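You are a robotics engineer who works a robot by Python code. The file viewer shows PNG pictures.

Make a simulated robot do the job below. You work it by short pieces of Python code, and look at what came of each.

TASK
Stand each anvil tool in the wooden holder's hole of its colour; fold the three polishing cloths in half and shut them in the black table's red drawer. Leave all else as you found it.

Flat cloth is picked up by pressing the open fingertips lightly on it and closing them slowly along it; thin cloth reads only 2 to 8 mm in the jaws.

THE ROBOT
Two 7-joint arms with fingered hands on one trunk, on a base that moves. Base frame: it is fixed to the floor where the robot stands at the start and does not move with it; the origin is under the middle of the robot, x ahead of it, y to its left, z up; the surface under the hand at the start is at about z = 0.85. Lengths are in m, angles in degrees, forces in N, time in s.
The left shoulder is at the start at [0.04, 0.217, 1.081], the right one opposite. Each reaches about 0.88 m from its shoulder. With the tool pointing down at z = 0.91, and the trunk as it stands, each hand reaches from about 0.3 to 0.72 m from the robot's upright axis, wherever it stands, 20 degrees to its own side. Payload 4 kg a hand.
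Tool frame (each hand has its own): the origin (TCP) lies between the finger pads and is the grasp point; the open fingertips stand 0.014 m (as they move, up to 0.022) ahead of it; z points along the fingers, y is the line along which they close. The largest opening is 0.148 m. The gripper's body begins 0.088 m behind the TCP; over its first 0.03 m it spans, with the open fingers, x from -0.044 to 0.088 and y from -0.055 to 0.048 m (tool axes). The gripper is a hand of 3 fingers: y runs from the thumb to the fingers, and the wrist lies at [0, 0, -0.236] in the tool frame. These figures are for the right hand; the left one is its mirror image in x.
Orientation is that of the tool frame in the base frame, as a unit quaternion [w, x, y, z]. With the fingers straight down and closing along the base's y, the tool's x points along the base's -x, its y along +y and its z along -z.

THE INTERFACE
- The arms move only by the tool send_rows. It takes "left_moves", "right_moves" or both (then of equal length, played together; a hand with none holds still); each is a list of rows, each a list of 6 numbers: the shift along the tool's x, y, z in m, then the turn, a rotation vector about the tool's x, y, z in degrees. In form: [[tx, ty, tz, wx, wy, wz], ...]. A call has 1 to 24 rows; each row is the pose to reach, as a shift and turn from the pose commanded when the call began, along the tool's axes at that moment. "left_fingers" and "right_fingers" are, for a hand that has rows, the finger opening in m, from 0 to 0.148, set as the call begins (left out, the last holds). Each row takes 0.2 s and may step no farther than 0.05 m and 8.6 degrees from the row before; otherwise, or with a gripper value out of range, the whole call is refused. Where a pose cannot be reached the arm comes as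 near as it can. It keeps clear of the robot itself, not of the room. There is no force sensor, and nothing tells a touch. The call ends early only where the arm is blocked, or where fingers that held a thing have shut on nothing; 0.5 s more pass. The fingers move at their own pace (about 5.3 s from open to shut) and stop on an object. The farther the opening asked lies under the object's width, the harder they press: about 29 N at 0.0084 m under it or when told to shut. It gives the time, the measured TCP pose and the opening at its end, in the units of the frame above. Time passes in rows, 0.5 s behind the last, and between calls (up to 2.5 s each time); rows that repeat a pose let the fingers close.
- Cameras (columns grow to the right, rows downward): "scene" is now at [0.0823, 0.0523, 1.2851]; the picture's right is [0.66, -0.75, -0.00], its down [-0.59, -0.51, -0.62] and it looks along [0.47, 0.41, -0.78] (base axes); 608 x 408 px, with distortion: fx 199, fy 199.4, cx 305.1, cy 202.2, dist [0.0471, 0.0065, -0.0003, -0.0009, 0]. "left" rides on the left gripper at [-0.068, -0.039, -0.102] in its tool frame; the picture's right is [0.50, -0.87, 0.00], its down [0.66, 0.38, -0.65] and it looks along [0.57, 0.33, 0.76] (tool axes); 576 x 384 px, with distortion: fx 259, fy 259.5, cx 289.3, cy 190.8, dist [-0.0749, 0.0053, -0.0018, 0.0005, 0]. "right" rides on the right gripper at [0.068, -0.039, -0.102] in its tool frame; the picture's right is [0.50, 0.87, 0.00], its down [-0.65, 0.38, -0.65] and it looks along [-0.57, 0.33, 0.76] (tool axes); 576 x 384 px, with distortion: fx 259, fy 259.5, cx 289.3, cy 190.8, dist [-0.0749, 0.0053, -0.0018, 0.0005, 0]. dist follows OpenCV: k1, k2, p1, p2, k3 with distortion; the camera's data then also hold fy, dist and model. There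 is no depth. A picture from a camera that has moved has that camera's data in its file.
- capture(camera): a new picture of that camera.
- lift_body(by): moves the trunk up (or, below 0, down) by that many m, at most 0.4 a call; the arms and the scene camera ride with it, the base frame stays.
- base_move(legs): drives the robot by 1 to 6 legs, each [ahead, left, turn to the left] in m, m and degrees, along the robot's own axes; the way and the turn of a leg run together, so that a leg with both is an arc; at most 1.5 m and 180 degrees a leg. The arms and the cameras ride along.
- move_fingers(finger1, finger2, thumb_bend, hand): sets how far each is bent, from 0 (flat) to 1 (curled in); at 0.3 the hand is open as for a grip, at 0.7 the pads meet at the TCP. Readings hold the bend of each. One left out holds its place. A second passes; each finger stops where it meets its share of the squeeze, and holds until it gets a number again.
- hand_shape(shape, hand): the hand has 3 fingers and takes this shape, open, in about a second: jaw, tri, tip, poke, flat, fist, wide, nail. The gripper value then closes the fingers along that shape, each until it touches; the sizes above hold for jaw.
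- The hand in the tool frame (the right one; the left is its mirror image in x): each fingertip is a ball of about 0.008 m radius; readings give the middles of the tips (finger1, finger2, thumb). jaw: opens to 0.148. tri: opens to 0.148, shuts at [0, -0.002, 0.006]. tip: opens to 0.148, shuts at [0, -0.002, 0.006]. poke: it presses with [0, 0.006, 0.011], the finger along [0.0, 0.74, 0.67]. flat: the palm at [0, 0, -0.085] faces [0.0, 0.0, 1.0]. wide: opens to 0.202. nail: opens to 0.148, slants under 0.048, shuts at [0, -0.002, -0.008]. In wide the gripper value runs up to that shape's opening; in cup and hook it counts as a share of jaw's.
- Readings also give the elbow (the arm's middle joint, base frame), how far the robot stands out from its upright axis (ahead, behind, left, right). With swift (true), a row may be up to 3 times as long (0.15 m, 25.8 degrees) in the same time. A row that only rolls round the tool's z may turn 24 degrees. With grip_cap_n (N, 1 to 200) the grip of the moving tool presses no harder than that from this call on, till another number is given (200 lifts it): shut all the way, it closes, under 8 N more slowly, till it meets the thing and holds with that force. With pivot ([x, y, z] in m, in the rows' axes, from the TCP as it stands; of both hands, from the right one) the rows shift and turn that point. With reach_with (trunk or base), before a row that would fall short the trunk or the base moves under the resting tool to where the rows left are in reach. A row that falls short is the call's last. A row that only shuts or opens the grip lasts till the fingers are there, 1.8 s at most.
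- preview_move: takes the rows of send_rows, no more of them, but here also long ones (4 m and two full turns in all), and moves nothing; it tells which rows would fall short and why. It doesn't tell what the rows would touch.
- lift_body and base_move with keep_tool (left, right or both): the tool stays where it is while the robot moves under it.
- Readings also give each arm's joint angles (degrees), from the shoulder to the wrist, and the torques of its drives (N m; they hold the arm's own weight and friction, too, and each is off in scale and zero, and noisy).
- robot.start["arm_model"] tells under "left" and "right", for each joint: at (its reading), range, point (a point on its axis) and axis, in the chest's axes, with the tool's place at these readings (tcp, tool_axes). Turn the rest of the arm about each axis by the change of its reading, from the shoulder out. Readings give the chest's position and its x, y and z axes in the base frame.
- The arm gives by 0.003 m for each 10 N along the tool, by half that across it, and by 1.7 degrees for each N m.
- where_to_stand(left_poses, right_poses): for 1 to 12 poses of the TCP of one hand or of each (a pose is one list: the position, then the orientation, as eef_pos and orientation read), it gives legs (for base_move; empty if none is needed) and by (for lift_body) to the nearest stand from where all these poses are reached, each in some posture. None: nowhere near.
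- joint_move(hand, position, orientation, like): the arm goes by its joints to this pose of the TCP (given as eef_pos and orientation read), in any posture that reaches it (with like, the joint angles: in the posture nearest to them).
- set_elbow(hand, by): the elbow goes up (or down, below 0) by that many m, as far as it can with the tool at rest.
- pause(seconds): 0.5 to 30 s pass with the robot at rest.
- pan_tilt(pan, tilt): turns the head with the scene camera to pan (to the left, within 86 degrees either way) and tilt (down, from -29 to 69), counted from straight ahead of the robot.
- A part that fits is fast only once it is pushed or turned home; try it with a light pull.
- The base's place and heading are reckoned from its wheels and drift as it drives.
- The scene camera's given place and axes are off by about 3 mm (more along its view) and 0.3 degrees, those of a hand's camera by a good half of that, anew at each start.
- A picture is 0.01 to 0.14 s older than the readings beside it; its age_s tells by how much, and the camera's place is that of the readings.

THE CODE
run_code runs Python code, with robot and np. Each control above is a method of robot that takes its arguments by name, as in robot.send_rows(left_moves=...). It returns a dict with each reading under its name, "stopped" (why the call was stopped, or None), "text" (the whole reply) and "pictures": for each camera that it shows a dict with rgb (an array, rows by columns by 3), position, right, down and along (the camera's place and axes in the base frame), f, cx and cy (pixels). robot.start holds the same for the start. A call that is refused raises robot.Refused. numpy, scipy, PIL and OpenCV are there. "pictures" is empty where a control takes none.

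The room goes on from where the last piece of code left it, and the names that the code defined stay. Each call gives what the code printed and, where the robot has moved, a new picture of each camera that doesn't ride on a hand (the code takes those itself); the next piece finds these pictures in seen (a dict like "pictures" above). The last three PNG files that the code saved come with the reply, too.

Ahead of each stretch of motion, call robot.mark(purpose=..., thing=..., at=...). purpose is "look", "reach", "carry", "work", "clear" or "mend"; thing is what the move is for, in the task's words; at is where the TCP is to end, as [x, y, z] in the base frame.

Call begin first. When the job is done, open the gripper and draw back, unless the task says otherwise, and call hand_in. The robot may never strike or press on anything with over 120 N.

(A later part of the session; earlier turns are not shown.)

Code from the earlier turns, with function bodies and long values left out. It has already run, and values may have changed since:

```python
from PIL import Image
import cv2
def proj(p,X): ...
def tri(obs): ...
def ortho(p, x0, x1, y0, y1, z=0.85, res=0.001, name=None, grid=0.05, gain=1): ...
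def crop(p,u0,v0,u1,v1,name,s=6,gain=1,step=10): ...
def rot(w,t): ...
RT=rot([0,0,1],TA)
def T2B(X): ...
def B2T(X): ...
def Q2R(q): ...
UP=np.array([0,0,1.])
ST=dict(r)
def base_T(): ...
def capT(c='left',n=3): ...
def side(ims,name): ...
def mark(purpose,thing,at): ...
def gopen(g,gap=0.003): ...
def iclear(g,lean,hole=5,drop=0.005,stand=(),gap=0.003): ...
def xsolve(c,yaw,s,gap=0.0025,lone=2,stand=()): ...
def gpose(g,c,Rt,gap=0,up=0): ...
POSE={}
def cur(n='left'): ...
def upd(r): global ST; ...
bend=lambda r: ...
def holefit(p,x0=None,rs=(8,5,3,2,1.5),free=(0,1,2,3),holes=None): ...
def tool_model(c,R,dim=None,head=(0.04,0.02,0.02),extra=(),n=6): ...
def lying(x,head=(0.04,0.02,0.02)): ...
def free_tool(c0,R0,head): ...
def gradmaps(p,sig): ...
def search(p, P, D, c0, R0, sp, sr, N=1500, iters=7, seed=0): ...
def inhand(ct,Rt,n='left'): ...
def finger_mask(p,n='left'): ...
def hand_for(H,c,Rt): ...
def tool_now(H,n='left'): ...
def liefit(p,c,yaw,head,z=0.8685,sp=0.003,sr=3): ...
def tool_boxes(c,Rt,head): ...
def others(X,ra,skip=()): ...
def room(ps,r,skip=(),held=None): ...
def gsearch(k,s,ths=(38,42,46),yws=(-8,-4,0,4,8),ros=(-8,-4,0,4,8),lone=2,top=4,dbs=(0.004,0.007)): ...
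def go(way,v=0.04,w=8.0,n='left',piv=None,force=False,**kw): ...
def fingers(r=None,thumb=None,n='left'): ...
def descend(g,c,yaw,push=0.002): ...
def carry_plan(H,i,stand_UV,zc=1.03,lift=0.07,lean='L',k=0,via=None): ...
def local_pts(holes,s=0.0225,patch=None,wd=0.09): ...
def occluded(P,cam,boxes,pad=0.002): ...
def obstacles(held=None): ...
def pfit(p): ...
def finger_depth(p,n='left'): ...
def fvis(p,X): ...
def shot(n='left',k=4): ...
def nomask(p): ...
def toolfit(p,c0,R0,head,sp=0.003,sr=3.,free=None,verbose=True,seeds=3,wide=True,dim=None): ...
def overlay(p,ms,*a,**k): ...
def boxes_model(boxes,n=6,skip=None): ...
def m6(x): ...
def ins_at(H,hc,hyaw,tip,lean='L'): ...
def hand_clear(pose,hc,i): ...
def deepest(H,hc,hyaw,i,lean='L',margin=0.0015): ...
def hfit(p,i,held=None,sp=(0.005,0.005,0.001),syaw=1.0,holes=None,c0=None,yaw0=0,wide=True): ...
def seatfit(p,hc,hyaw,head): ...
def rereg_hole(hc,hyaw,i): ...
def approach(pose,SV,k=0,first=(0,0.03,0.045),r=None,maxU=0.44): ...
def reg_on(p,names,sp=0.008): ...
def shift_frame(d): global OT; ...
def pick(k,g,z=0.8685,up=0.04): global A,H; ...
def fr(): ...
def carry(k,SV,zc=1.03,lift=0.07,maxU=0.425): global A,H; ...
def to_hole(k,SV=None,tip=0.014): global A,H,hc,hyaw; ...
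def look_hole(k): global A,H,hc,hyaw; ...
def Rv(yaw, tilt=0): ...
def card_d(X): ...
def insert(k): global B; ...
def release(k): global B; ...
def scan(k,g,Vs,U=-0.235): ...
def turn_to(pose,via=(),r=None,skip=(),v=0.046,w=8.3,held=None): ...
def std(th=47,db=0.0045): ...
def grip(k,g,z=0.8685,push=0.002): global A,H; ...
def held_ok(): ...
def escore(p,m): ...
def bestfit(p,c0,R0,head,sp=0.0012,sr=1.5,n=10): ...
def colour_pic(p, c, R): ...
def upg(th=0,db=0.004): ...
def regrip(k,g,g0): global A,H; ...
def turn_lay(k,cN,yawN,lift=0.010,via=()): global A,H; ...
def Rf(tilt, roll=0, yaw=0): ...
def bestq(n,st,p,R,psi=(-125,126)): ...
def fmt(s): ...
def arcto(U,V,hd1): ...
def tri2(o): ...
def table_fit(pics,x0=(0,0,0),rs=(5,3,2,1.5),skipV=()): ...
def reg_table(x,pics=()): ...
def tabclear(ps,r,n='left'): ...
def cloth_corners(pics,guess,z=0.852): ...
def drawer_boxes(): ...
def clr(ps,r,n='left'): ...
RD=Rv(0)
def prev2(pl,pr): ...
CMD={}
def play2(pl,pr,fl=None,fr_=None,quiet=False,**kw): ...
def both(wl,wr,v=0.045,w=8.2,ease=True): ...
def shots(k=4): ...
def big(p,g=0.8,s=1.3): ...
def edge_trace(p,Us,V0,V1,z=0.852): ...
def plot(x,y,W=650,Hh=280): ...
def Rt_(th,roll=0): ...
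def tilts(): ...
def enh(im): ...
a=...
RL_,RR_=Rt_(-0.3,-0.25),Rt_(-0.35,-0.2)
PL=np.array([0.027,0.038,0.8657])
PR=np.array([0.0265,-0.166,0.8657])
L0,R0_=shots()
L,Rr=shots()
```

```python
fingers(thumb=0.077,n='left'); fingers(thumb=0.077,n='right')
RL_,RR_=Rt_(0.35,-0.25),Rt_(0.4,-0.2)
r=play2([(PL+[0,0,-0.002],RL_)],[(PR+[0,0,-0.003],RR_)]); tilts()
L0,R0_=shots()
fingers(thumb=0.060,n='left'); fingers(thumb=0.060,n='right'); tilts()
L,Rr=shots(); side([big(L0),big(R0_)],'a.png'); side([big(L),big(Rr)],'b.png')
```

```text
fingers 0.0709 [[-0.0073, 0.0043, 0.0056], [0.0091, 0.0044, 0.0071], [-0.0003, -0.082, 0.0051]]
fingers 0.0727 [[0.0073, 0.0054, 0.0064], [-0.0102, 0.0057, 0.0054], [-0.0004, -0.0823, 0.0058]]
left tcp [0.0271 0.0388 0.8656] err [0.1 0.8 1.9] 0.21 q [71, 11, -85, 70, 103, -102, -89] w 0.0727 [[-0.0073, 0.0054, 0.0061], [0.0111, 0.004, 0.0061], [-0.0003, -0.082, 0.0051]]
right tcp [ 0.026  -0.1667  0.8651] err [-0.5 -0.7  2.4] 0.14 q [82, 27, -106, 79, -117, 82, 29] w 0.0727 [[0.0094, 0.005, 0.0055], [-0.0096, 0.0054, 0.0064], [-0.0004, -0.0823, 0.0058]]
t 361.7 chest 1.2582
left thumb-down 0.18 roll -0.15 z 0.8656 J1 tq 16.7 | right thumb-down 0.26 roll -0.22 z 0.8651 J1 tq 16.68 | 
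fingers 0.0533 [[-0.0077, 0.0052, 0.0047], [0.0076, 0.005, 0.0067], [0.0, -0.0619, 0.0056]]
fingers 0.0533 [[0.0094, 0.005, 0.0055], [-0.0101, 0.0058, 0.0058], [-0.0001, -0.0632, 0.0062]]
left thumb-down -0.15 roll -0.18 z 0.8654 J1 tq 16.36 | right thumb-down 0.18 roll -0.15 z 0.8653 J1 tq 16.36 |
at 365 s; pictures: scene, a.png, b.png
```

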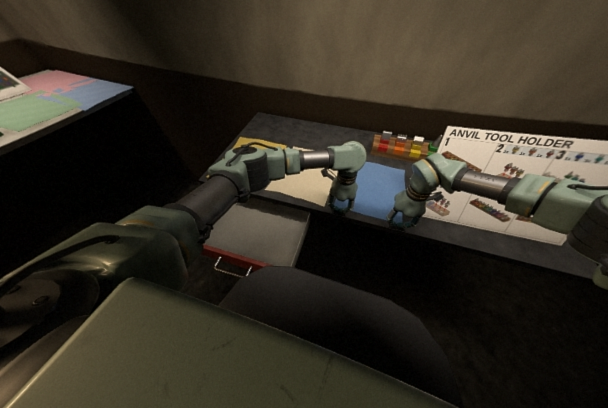

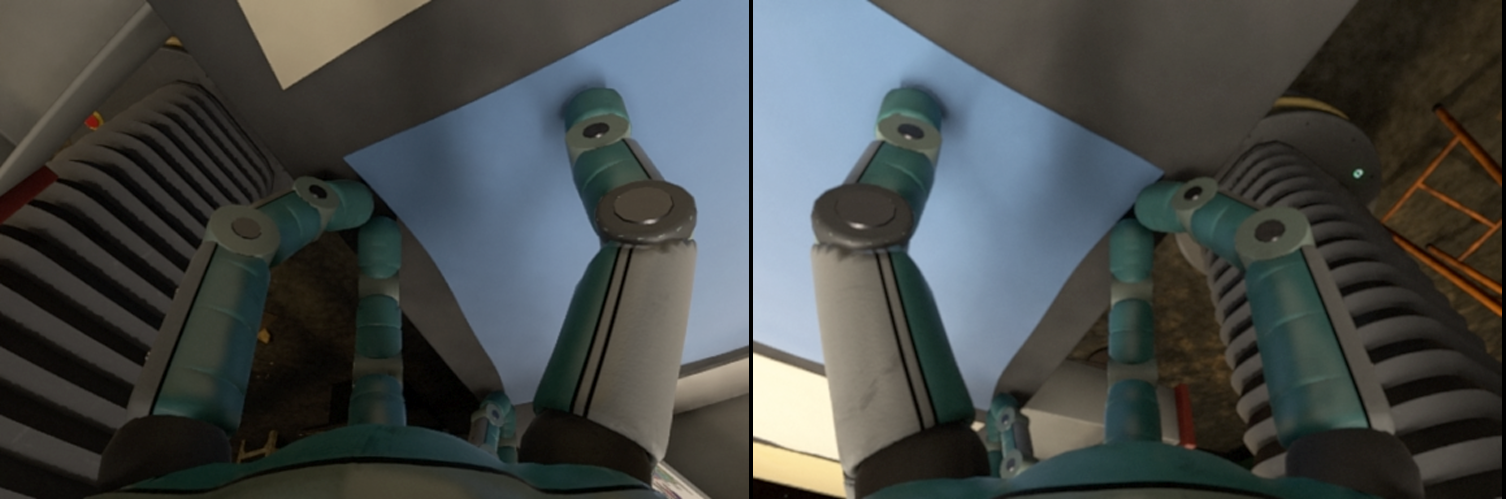

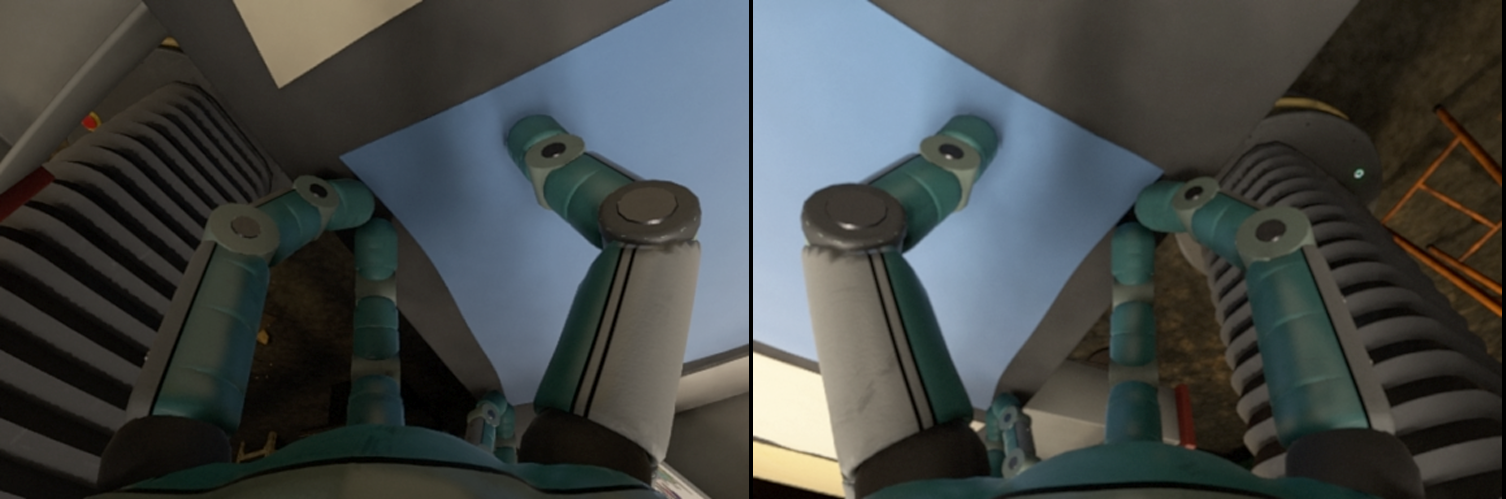

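```python
RL_,RR_=Rt_(0.2,-0.15),Rt_(0.15,-0.05)
PL=np.array([0.066,0.026,0.8663]); PR=np.array([0.064,-0.155,0.8663])
pl=[(np.array([0.03,0.038,0.876]),RL_)]+[(PL+[0,0,0.012],RL_)]*4; pr=[(np.array([0.03,-0.166,0.876]),RR_)]+[(PR+[0,0,0.012],RR_)]*4
pl[1]=((pl[0][0]+pl[2][0])/2,RL_); pr[1]=((pr[0][0]+pr[2][0])/2,RR_)
print(prev2(pl,pr),clr([(PR,RR_)],0.052,'right'))
r=play2(pl[:1],pr[:1],quiet=True)
r=play2(pl[1:],pr[1:],fl=0.08,fr_=0.08); tilts()
r=play2([(PL+[0,0,z],RL_) for z in(0.003,-0.0025)],[(PR+[0,0,z],RR_) for z in(0.003,-0.004)]); tilts()
L0,R0_=shots()
r=play2([CMD['left']]*3,[CMD['right']]*3,fl=0.05,fr_=0.05); tilts()
L,Rr=shots(); side([big(L0),big(R0_)],'a.png'); side([big(L),big(Rr)],'b.png')
```

```text
every row is in reach {'panel': 345, 'wallL': 643, 'wallR': 241, 'floor': 276, 'table': 2, 'card': 29}
left tcp [0.0655 0.0264 0.8785] err [-0.5  0.4  0.2] 0.37 q [72, 5, -83, 56, 104, -102, -97] w 0.0799 [[-0.0412, 0.0243, 0.0058], [0.0418, 0.0243, 0.0064], [0.0, -0.0478, 0.0065]]
right tcp [ 0.0636 -0.1557  0.8806] err [-0.4 -0.7  2.3] 0.16 q [83, 22, -106, 68, -113, 84, 22] w 0.0799 [[0.0419, 0.0244, 0.0064], [-0.0411, 0.0244, 0.0054], [0.0001, -0.0484, 0.0062]]
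t 367.5 chest 1.2582
left thumb-down -0.09 roll 0.07 z 0.8785 J1 tq 19.25 | right thumb-down 0.07 roll 0.09 z 0.8806 J1 tq 18.65 | 
left tcp [0.0655 0.0262 0.8657] err [-0.5  0.2  1.9] 0.19 q [71, 4, -82, 54, 102, -100, -99] w 0.0799 [[-0.0412, 0.0243, 0.0058], [0.0413, 0.0233, 0.0059], [0.0, -0.0478, 0.0065]]
right tcp [ 0.0635 -0.1555  0.8659] err [-0.5 -0.5  3.6] 0.27 q [82, 22, -106, 66, -113, 82, 21] w 0.0799 [[0.0419, 0.0244, 0.0064], [-0.0411, 0.0244, 0.0054], [0.0001, -0.0484, 0.0062]]
t 368.3 chest 1.2583
left thumb-down 0.01 roll -0.16 z 0.8657 J1 tq 16.76 | right thumb-down -0.01 roll 0.16 z 0.8659 J1 tq 16.91 | 
STOPPED: stopped in row 3 (right hand): the held thing left the tool; the commanded pose is now the measured one
left tcp [0.0654 0.0265 0.8642] err [-0.6  0.5  0.4] 0.37 q [71, 4, -82, 54, 102, -100, -99] w 0.0176 [[-0.009, 0.0051, 0.0022], [0.0108, 0.0065, 0.0025], [0.0003, -0.0126, 0.0045]]
right tcp [ 0.0627 -0.1555  0.8656] err [-1.3 -0.5  3.3] 0.27 q [82, 22, -106, 67, -114, 82, 22] w 0.085 [[0.0278, 0.0143, 0.0054], [-0.0264, 0.0149, 0.0053], [0.0003, -0.0323, 0.0053]]
t 369.8 chest 1.2583
left thumb-down -0.09 roll 0.07 z 0.8642 J1 tq 18.67 | right thumb-down -0.01 roll 0.16 z 0.8656 J1 tq 17.87 |
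at 370 s; pictures: scene, a.png, b.png
```

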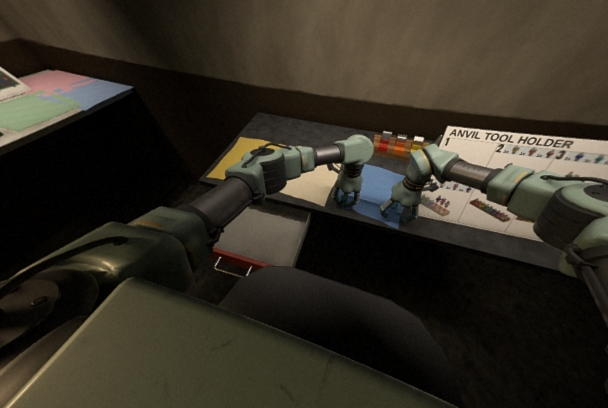

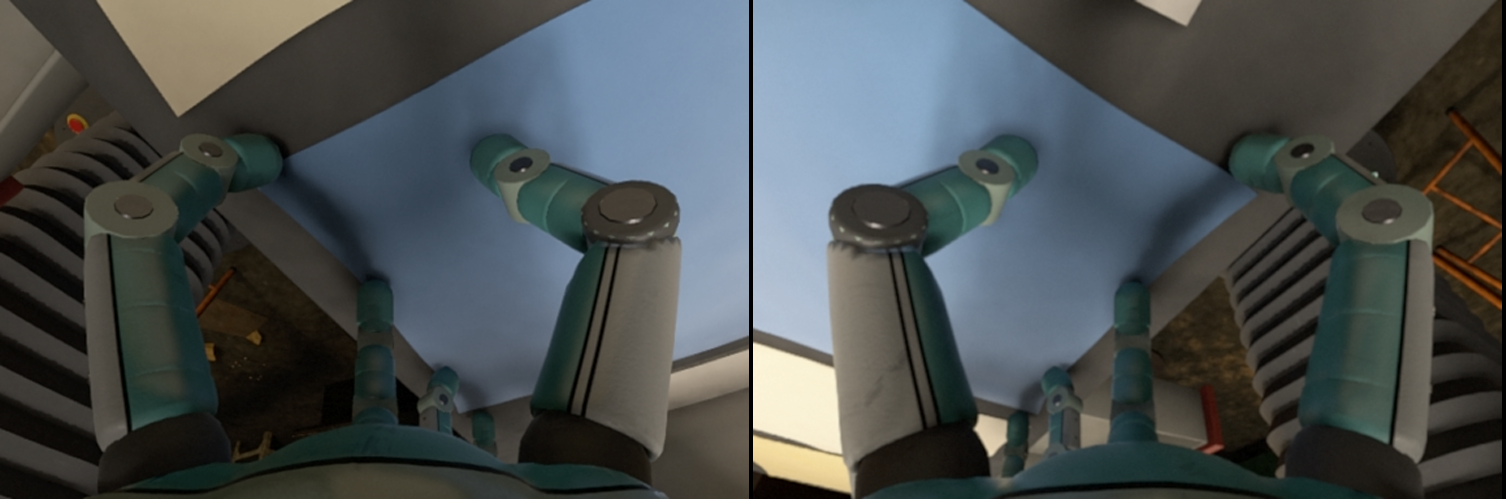

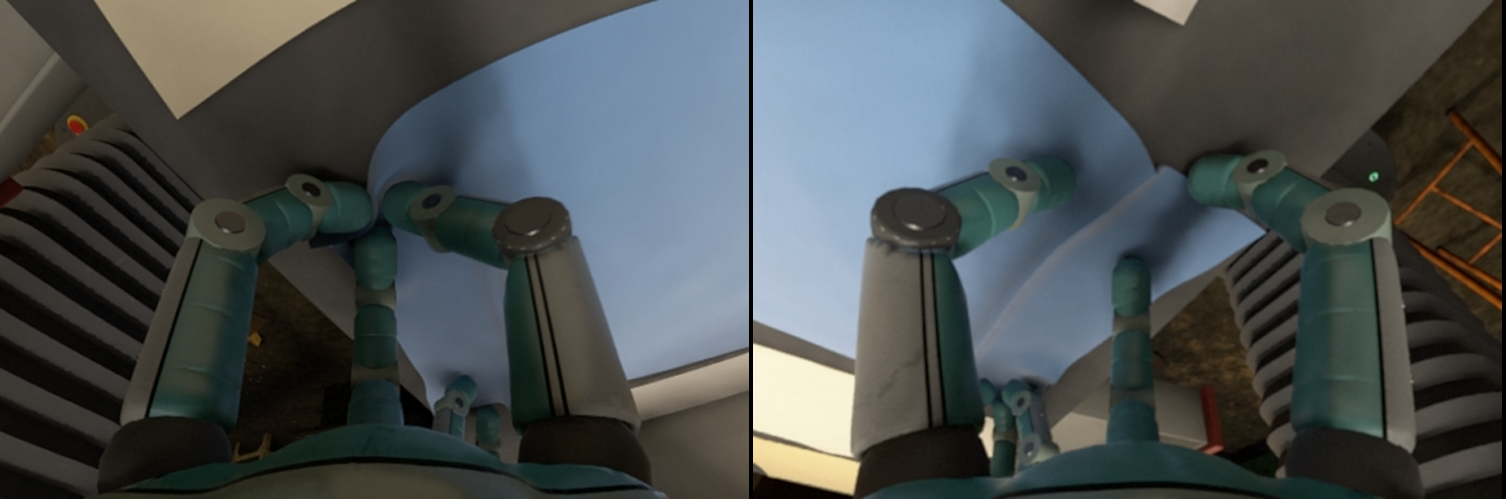

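```python
CMD.clear(); POSE.clear(); pL,RLc=cur('left'); pR,RRc=cur('right')
mark('work','blue polishing cloth',pL)
r=play2([(pL,RLc)]*4,[(pR+[0,0,-0.003],RRc)]*4,fl=0.0,fr_=0.0); tilts()
L,Rr=shots(); side([big(L),big(Rr)],'a.png'); print(ST['text'])
```

```text
left tcp [0.0655 0.0261 0.864 ] err [ 0.  -0.4 -0.2] 0.00 q [71, 4, -82, 53, 102, -100, -99] w 0.0137 [[-0.0065, 0.0043, 0.0014], [0.0077, 0.0048, 0.0026], [0.0003, -0.0078, 0.0032]]
right tcp [ 0.0637 -0.1565  0.8662] err [ 0.9 -1.   3.6] 0.14 q [82, 22, -106, 66, -114, 82, 21] w 0.0245 [[0.0092, 0.0054, 0.0076], [-0.0246, 0.0145, 0.0054], [0.0, -0.0213, 0.0065]]
t 372.4 chest 1.2583
left thumb-down -0.09 roll 0.07 z 0.864 J1 tq 18.96 | right thumb-down -0.09 roll 0.07 z 0.8662 J1 tq 14.25 | 
t: 372.4
left_eef_pos: [0.4368, 0.1102, 0.864]
left_orientation: [-0.001, 0.768, -0.64, 0.0]
left_gripper_width: 0.0137
left_shape: jaw
left_bend: [0.71, 0.71, 0.67]
left_fingertips: [[-0.0065, 0.0043, 0.0014], [0.0077, 0.0048, 0.0026], [0.0003, -0.0078, 0.0032]]
left_joint angles: [71.1, 3.9, -82.5, 53.3, 101.9, -100.4, -99.1]
left_joint torques: [18.96, -0.22, 4.97, 0.21, 0.12, -0.24, 0.02]
left_elbow: [0.201, 0.263, 1.144]
right_eef_pos: [0.4679, -0.0697, 0.8662]
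right_orientation: [-0.001, 0.768, -0.641, 0.0]
right_gripper_width: 0.0245
right_shape: jaw
right_bend: [0.68, 0.59, 0.63]
right_fingertips: [[0.0092, 0.0054, 0.0076], [-0.0246, 0.0145, 0.0054], [0.0, -0.0213, 0.0065]]
right_joint angles: [81.7, 21.9, -105.6, 66.5, -113.6, 82.4, 21.4]
right_joint torques: [14.25, -0.99, 4.39, -0.98, 0.4, -0.47, 0.19]
right_elbow: [0.289, -0.268, 1.201]
left joints allow a turn about the tool's z of: [70.0, -280.0]
right joints allow a turn about the tool's z of: [170.0, -190.0]
trunk travel left (down, up): [-0.429, 0.077]
robot x, y, heading: [-0.1478, -0.0102, 9.8]
stands out: [0.66, 0.28, 0.28, 0.4]
chest position: [-0.1394, -0.0114, 1.2583]
chest axes: [[0.9856, 0.1693, -0.0045], [-0.1693, 0.9856, 0.0007], [0.0046, 0.0001, 1.0]]
head pan, tilt: [17.9, 52.0]
at 373 s; pictures: scene, a.png
```

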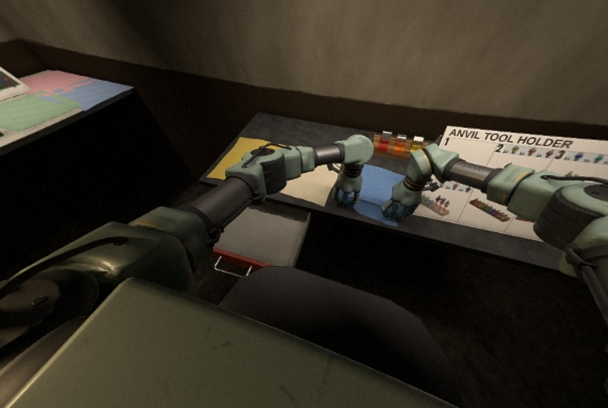

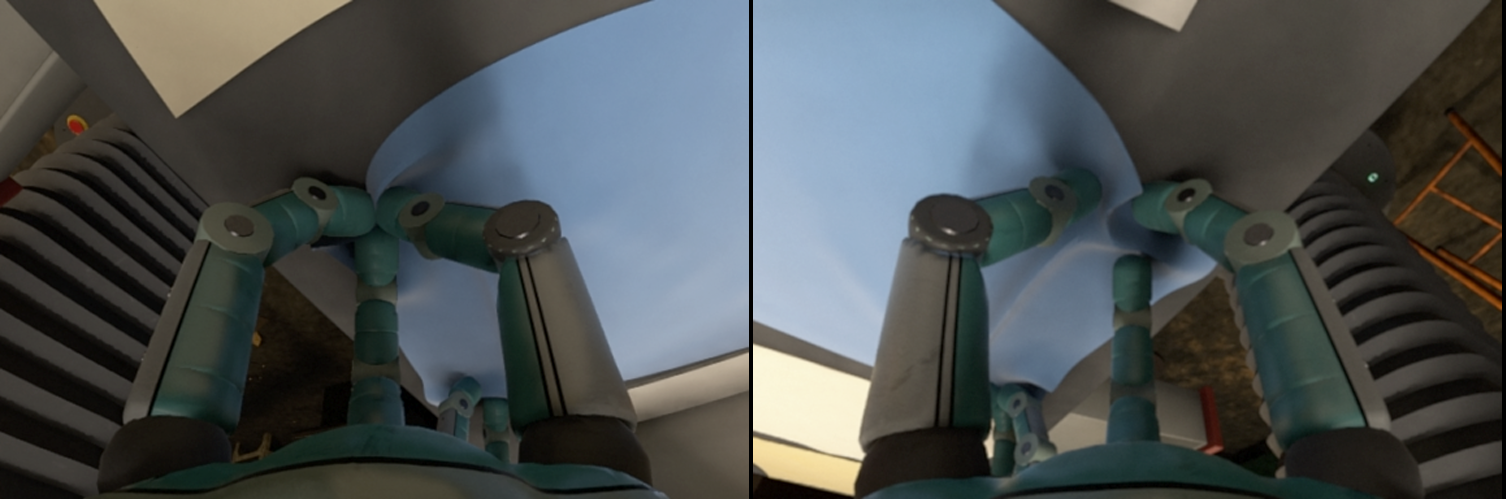

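```python
pl=[CMD['left']]*5; q,Rq=CMD['right']; pr=[(q+[0.002*t,0.016*t,0.0012*t],Rq) for t in(0.35,0.7,1,1,1)]
print(prev2(pl,pr))
r=play2(pl,pr); tilts()
L,Rr=shots(); side([big(L),big(Rr)],'a.png')
side([crop(L,200,90,400,230,None,s=3.6,gain=1.3),crop(Rr,190,90,390,230,None,s=3.6,gain=1.3)],'b.png')
```

```text
every row is in reach
left tcp [0.0666 0.0263 0.8638] err [ 1.2 -0.2 -0.4] 0.00 q [71, 4, -82, 53, 102, -100, -99] w 0.0137 [[-0.0065, 0.0043, 0.0014], [0.0077, 0.0048, 0.0026], [0.0003, -0.0078, 0.0032]]
right tcp [ 0.0655 -0.14    0.8638] err [ 0.7 -0.5  0. ] 0.14 q [81, 20, -106, 65, -114, 83, 22] w 0.0191 [[-0.0019, 0.0004, 0.003], [-0.0144, 0.0081, 0.003], [0.0004, -0.0154, 0.0024]]
t 373.8 chest 1.2582
left thumb-down -0.09 roll 0.07 z 0.8638 J1 tq 18.82 | right thumb-down 0.07 roll 0.09 z 0.8638 J1 tq 17.05 |
at 374 s; pictures: scene, a.png, b.png
```

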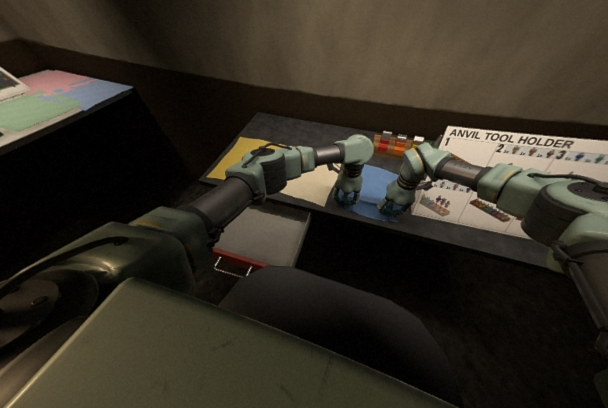

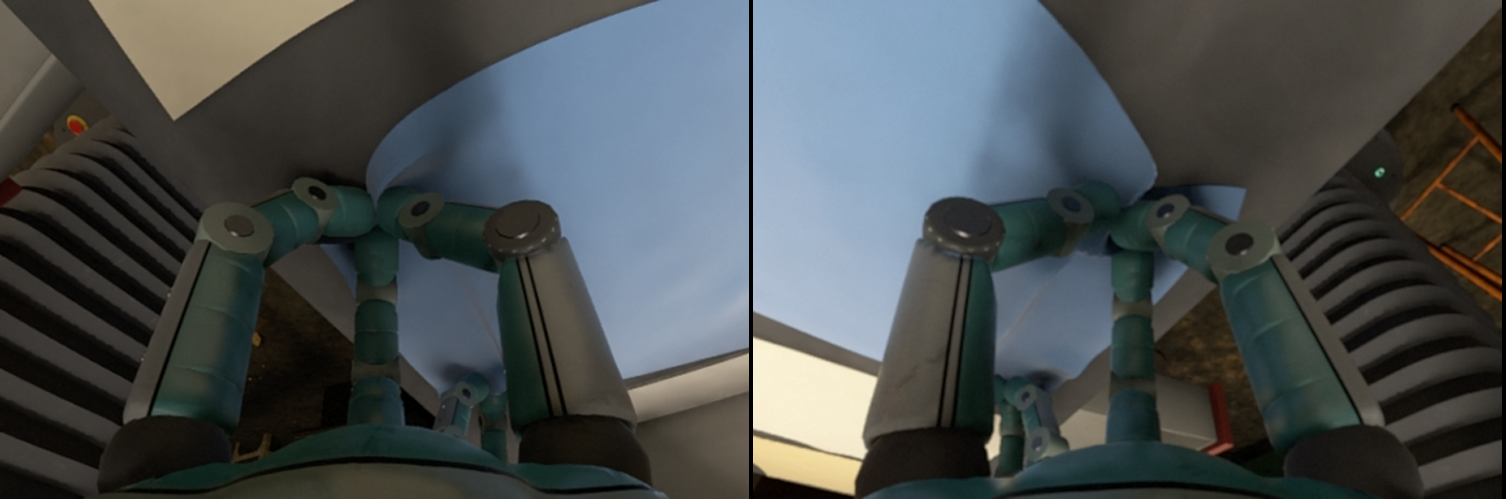

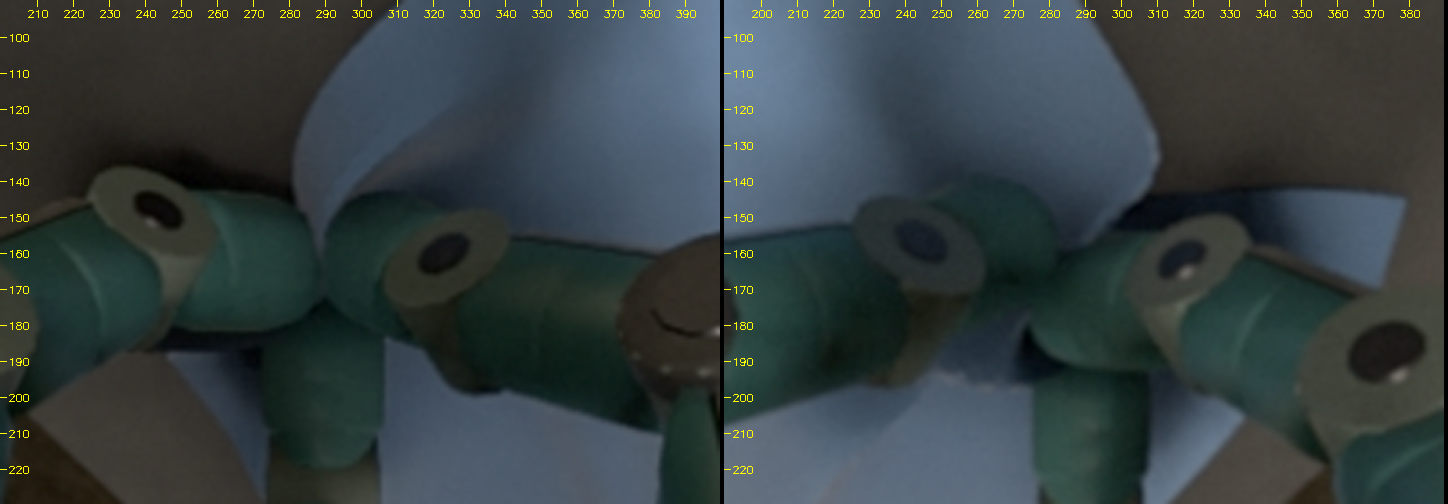

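```python
ql,Rl=CMD['left']; q,Rq=CMD['right']; zs=(0.005,0.012,0.022,0.033,0.04)
mark('carry','blue polishing cloth',ql+[0,0,0.04])
r=play2([(ql+[0,0,z],Rl) for z in zs],[(q+[0,0,z],Rq) for z in zs]); tilts()
L,Rr=shots(); side([big(L),big(Rr)],'a.png')
S=capT('scene',4); crop(S,290,130,450,240,'b.png',s=7,gain=1.3)
```

```text
left tcp [0.0661 0.0262 0.9037] err [ 0.7 -0.3 -0.5] 0.16 q [74, 6, -82, 58, 106, -105, -94] w 0.0137 [[-0.0065, 0.0043, 0.0014], [0.0077, 0.0048, 0.0026], [0.0003, -0.0078, 0.0032]]
right tcp [ 0.0652 -0.1397  0.9029] err [ 0.5 -0.2 -0.9] 0.11 q [86, 21, -106, 69, -113, 86, 22] w 0.0187 [[-0.0019, 0.0004, 0.003], [-0.0142, 0.0083, 0.0019], [0.0004, -0.0154, 0.0024]]
t 375.3 chest 1.2582
left thumb-down -0.09 roll 0.07 z 0.9037 J1 tq 19.8 | right thumb-down 0.07 roll 0.09 z 0.9029 J1 tq 19.26 |
at 376 s; pictures: scene, a.png, b.png
```

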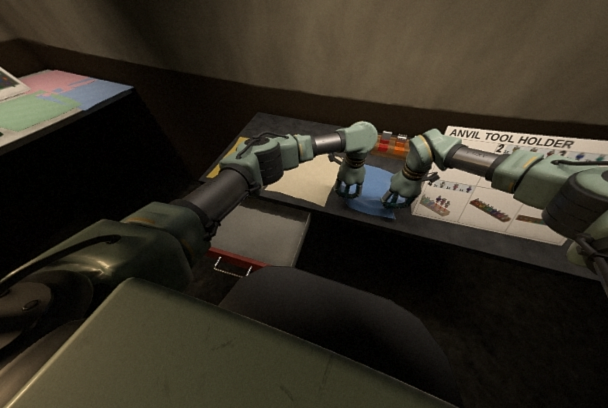

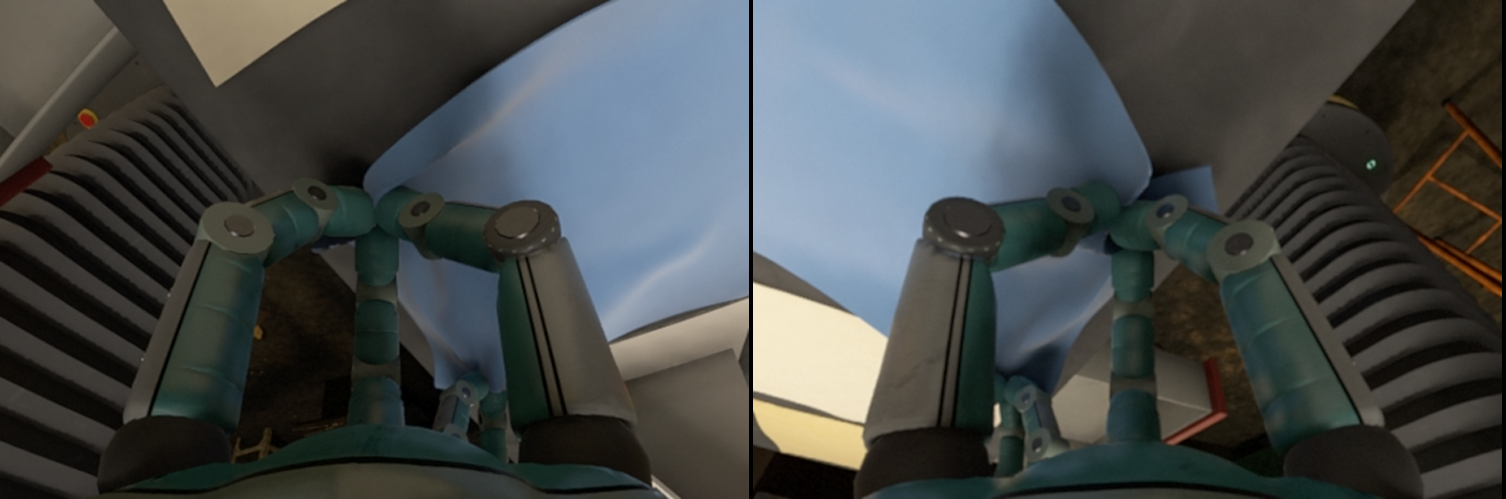

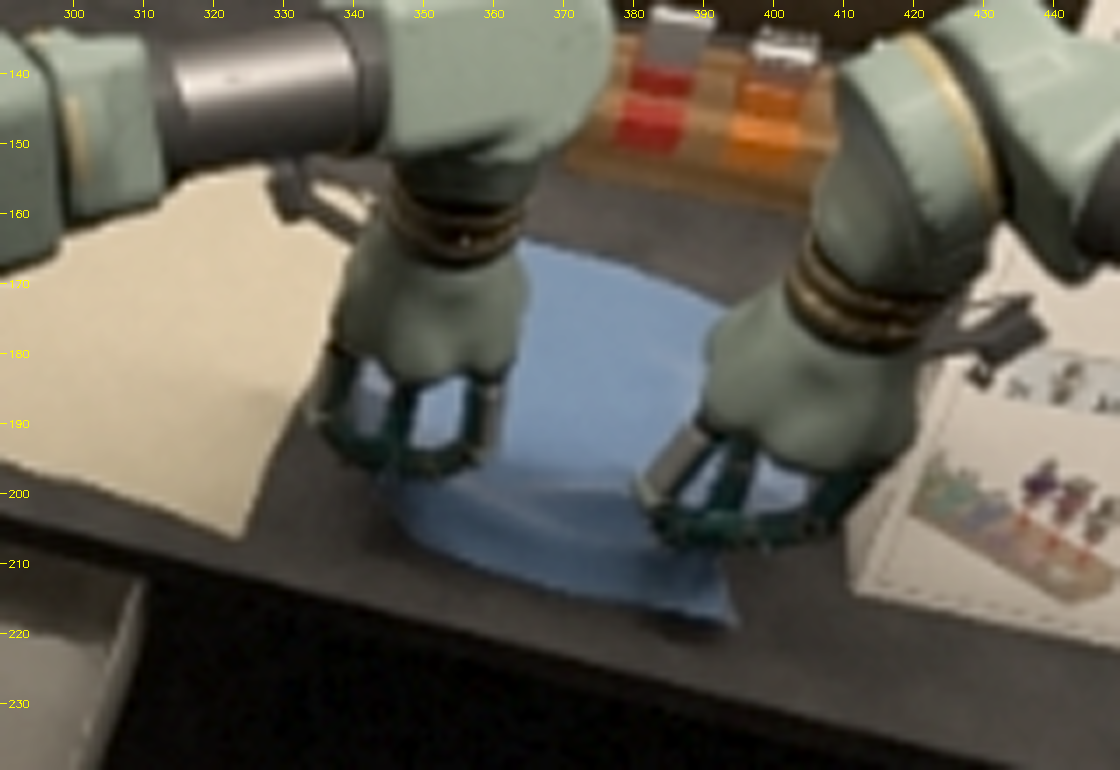

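```python
ql,Rl=CMD['left']; q,Rq=CMD['right']
wl=[(np.array([0.04,0.029,1.02]),Rl),(np.array([-0.03,0.031,1.09]),Rl),(np.array([-0.12,0.031,1.11]),Rl)]
wr=[(np.array([0.04,-0.146,1.02]),Rq),(np.array([-0.03,-0.150,1.09]),Rq),(np.array([-0.12,-0.150,1.11]),Rq)]
pl,pr=both(wl,wr,v=0.026); pv=prev2(pl,pr); print(len(pl),pv)
if pv.startswith('every'):
    mark('carry','blue polishing cloth',[-0.12,0.44,1.11])
    r=play2(pl,pr)
    L,Rr=shots(); side([big(L),big(Rr)],'a.png')
    S=capT('scene',4); crop(S,270,90,490,290,'b.png',s=5,gain=1.3)
```

```text
13 every row is in reach
left tcp [-0.1188  0.0306  1.1096] err [ 1.2 -0.4 -0.4] 0.20 q [102, 18, -88, 111, 139, -112, -50] w 0.0137 [[-0.0065, 0.0043, 0.0014], [0.0077, 0.0048, 0.0026], [0.0003, -0.0078, 0.0032]]
right tcp [-0.1199 -0.1497  1.1099] err [ 0.1  0.3 -0.1] 0.00 q [110, 39, -98, 120, -108, 104, 46] w 0.0187 [[-0.0019, 0.0004, 0.003], [-0.0142, 0.0083, 0.0019], [0.0004, -0.0154, 0.0024]]
t 381.8 chest 1.2582
at 383 s; pictures: scene, a.png, b.png
```

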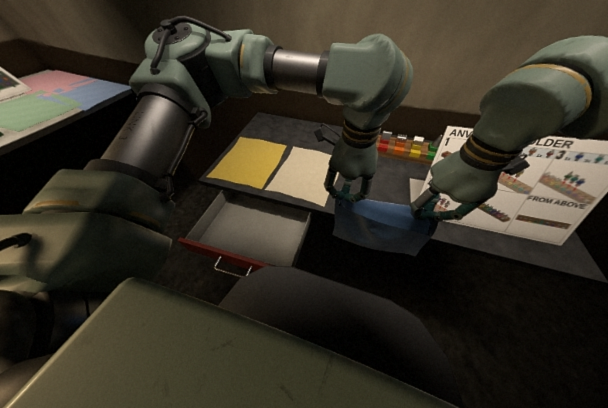

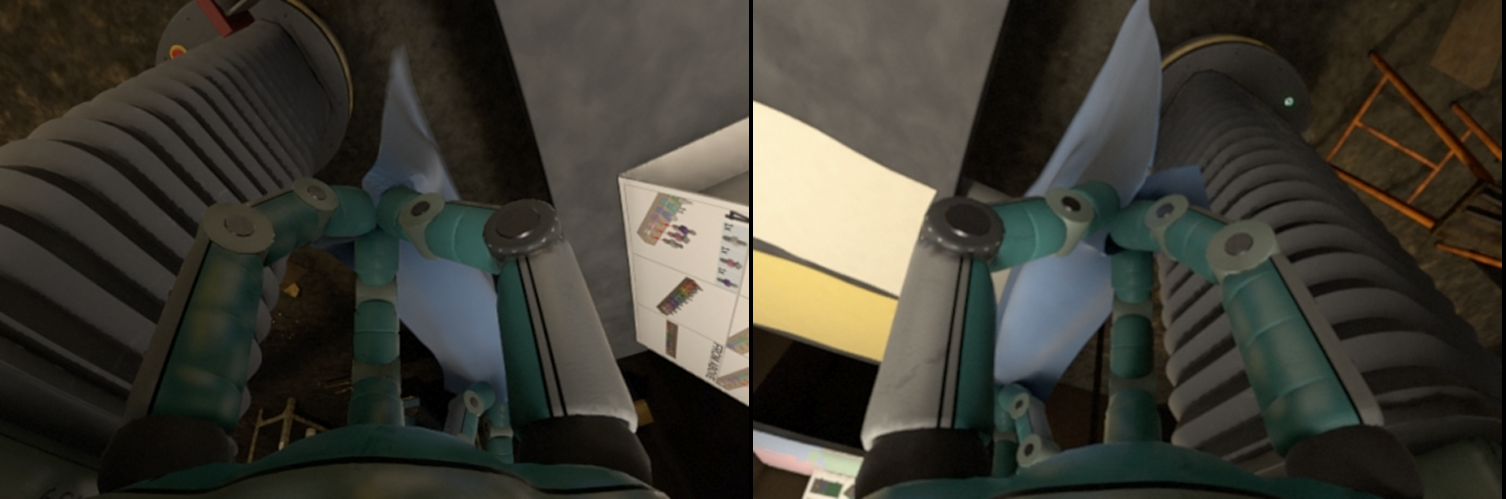

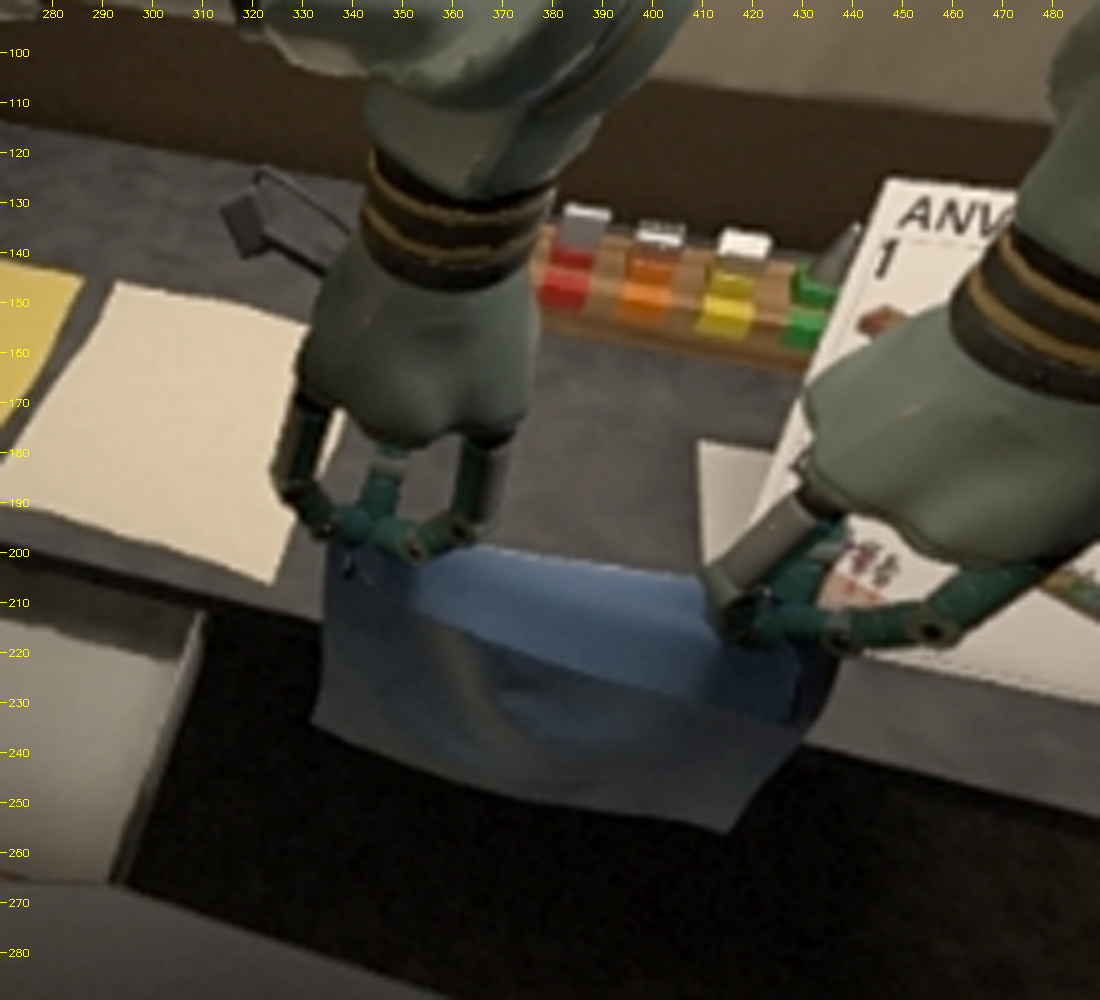

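```python
print(tri([(L,307.7,36.2),(S,332,234)]))
u,v,hd=base_T(); c=B2T(ST['chest position']); print(u,v,hd,c)
ims=[]
for p in(L,Rr):
    im=np.ascontiguousarray(cv2.resize((255*(p['rgb']/255.)**0.55).astype(np.uint8),None,fx=1.3,fy=1.3))
    for x,col in((0.16,(0,255,0)),(0.20,(255,255,0)),(0.24,(255,0,0))):
        for y in(-0.12,0.12):
            P=np.array([[u+x,v+y,z] for z in np.arange(0.3,1.1,0.02)])
            for q,z in zip(proj(p,P)*1.3,P[:,2]): cv2.circle(im,(int(q[0]),int(q[1])),3 if abs(z-0.78)<0.005 else 1,col,-1)
        P=np.array([[u+x,v+y,0.78] for y in np.arange(-0.16,0.16,0.01)])
        for q in proj(p,P)*1.3: cv2.circle(im,(int(q[0]),int(q[1])),1,col,-1)
    ims.append(im)
side(ims,'a.png')
```

```text
(array([-0.09068251,  0.03984053,  0.86582864]), [0.0045, 0.0045])
-0.5312712711830971 0.012832468714332022 -0.4637373344643727 [-0.52310783  0.01022129  1.2582    ]
at 383 s; pictures: a.png
```

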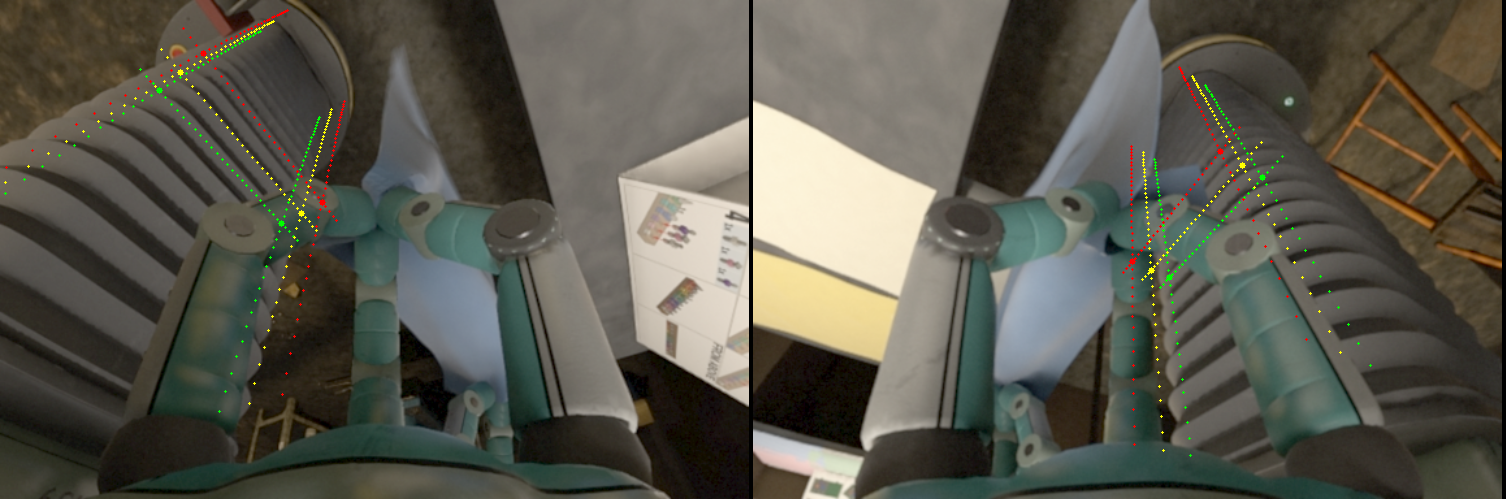

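```python
def drive(U,V,hd=0.0):
    old=base_T(); rel={n:(rot(UP,-np.radians(old[2]))@(p-[old[0],old[1],0]),rot(UP,-np.radians(old[2]))@R) for n,(p,R) in CMD.items()}
    r=upd(robot.base_move(legs=[arcto(U,V,hd)])); new=base_T(); Rz=rot(UP,np.radians(new[2]))
    for n,(p,R) in rel.items(): CMD[n]=(Rz@p+[new[0],new[1],0],Rz@R)
    print('base',np.round(new,4),'t',ST['t']); return r
def reg_scene(S,pics=(),skipV=(),name=None):
    x,m=table_fit([S],(0,0,0),rs=(7,4,2,1.5),skipV=skipV)
    if name: overlay(S,[m],name,box=(60,60,560,330),s=2.6)
    return x
def apply_reg(x,pics=()):
    cb={n:(T2B(p),RT@R) for n,(p,R) in CMD.items()}; reg_table(x,pics)
    for n,(p,R) in cb.items(): CMD[n]=(B2T(p),RT.T@R)
    print('base',np.round(base_T(),4))
drive(-0.548,0.412)
upd(robot.pan_tilt(pan=-5,tilt=58))
S=capT('scene',6); x=reg_scene(S,name='a.png'); L,Rr=shots(); side([big(L),big(Rr)],'b.png'); print({n:cur(n)[0].round(4) for n in CMD},{n:CMD[n][0].round(4) for n in CMD})
```

```text
base [-0.5473  0.4037 -0.1637] t 386.4
fit n=110 med=0.22 in=0.75 [ 0.0027 -0.0046  0.1424]
{'left': array([-0.1344,  0.424 ,  1.1096]), 'right': array([-0.1363,  0.2436,  1.111 ])} {'left': array([-0.1361,  0.424 ,  1.11  ]), 'right': array([-0.1352,  0.243 ,  1.11  ])}
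at 388 s; pictures: scene, a.png, b.png
```

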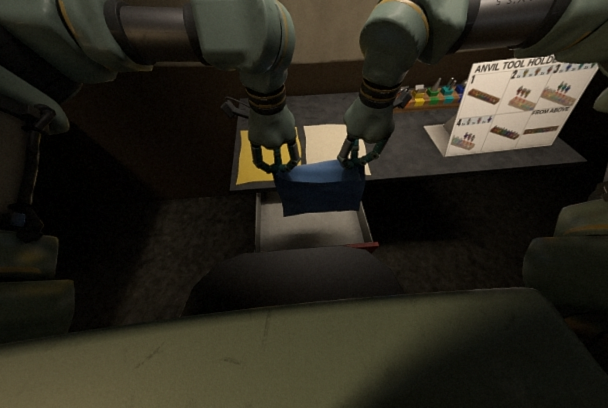

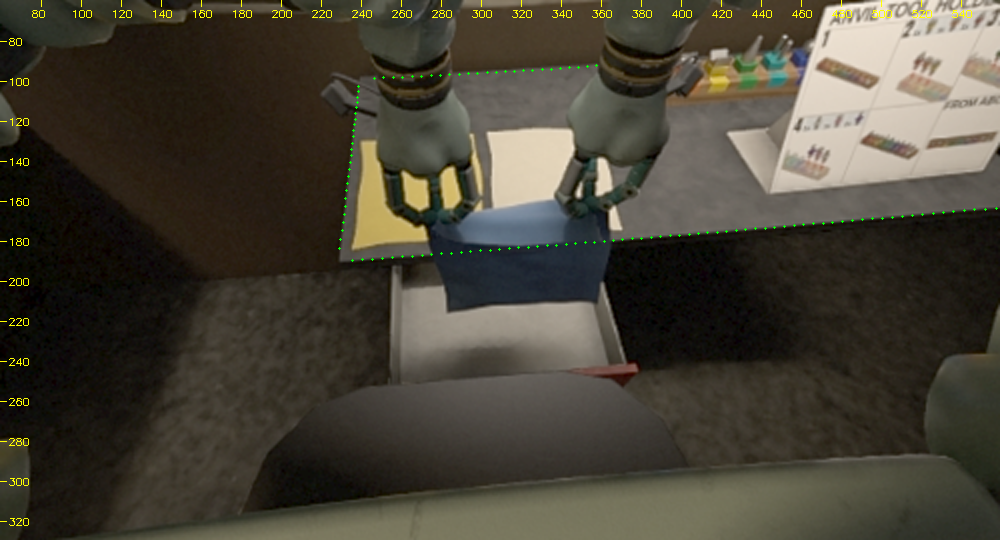

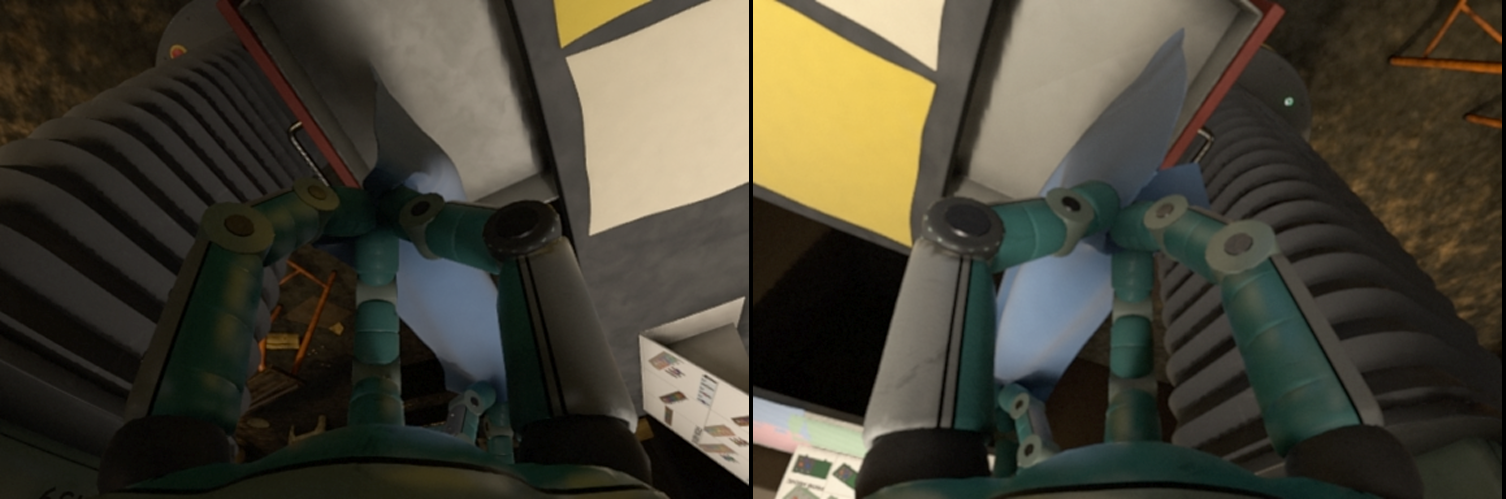

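```python
apply_reg(x,[S]); S=capT('scene',4); L,Rr=shots()
side([crop(S,260,150,380,260,None,s=5,gain=1.5),crop(L,240,20,360,130,None,s=5,gain=1.8),crop(Rr,270,0,390,110,None,s=5,gain=1.3)],'a.png')
side([ortho(L,-0.30,0.06,0.1,0.6,z=0.815,res=0.0008,grid=0.05,gain=1.8),ortho(Rr,-0.30,0.06,0.1,0.6,z=0.815,res=0.0008,grid=0.05,gain=1.4)],'b.png')
```

```text
base [-0.5482  0.4108 -0.3061]
at 388 s; pictures: a.png, b.png
```

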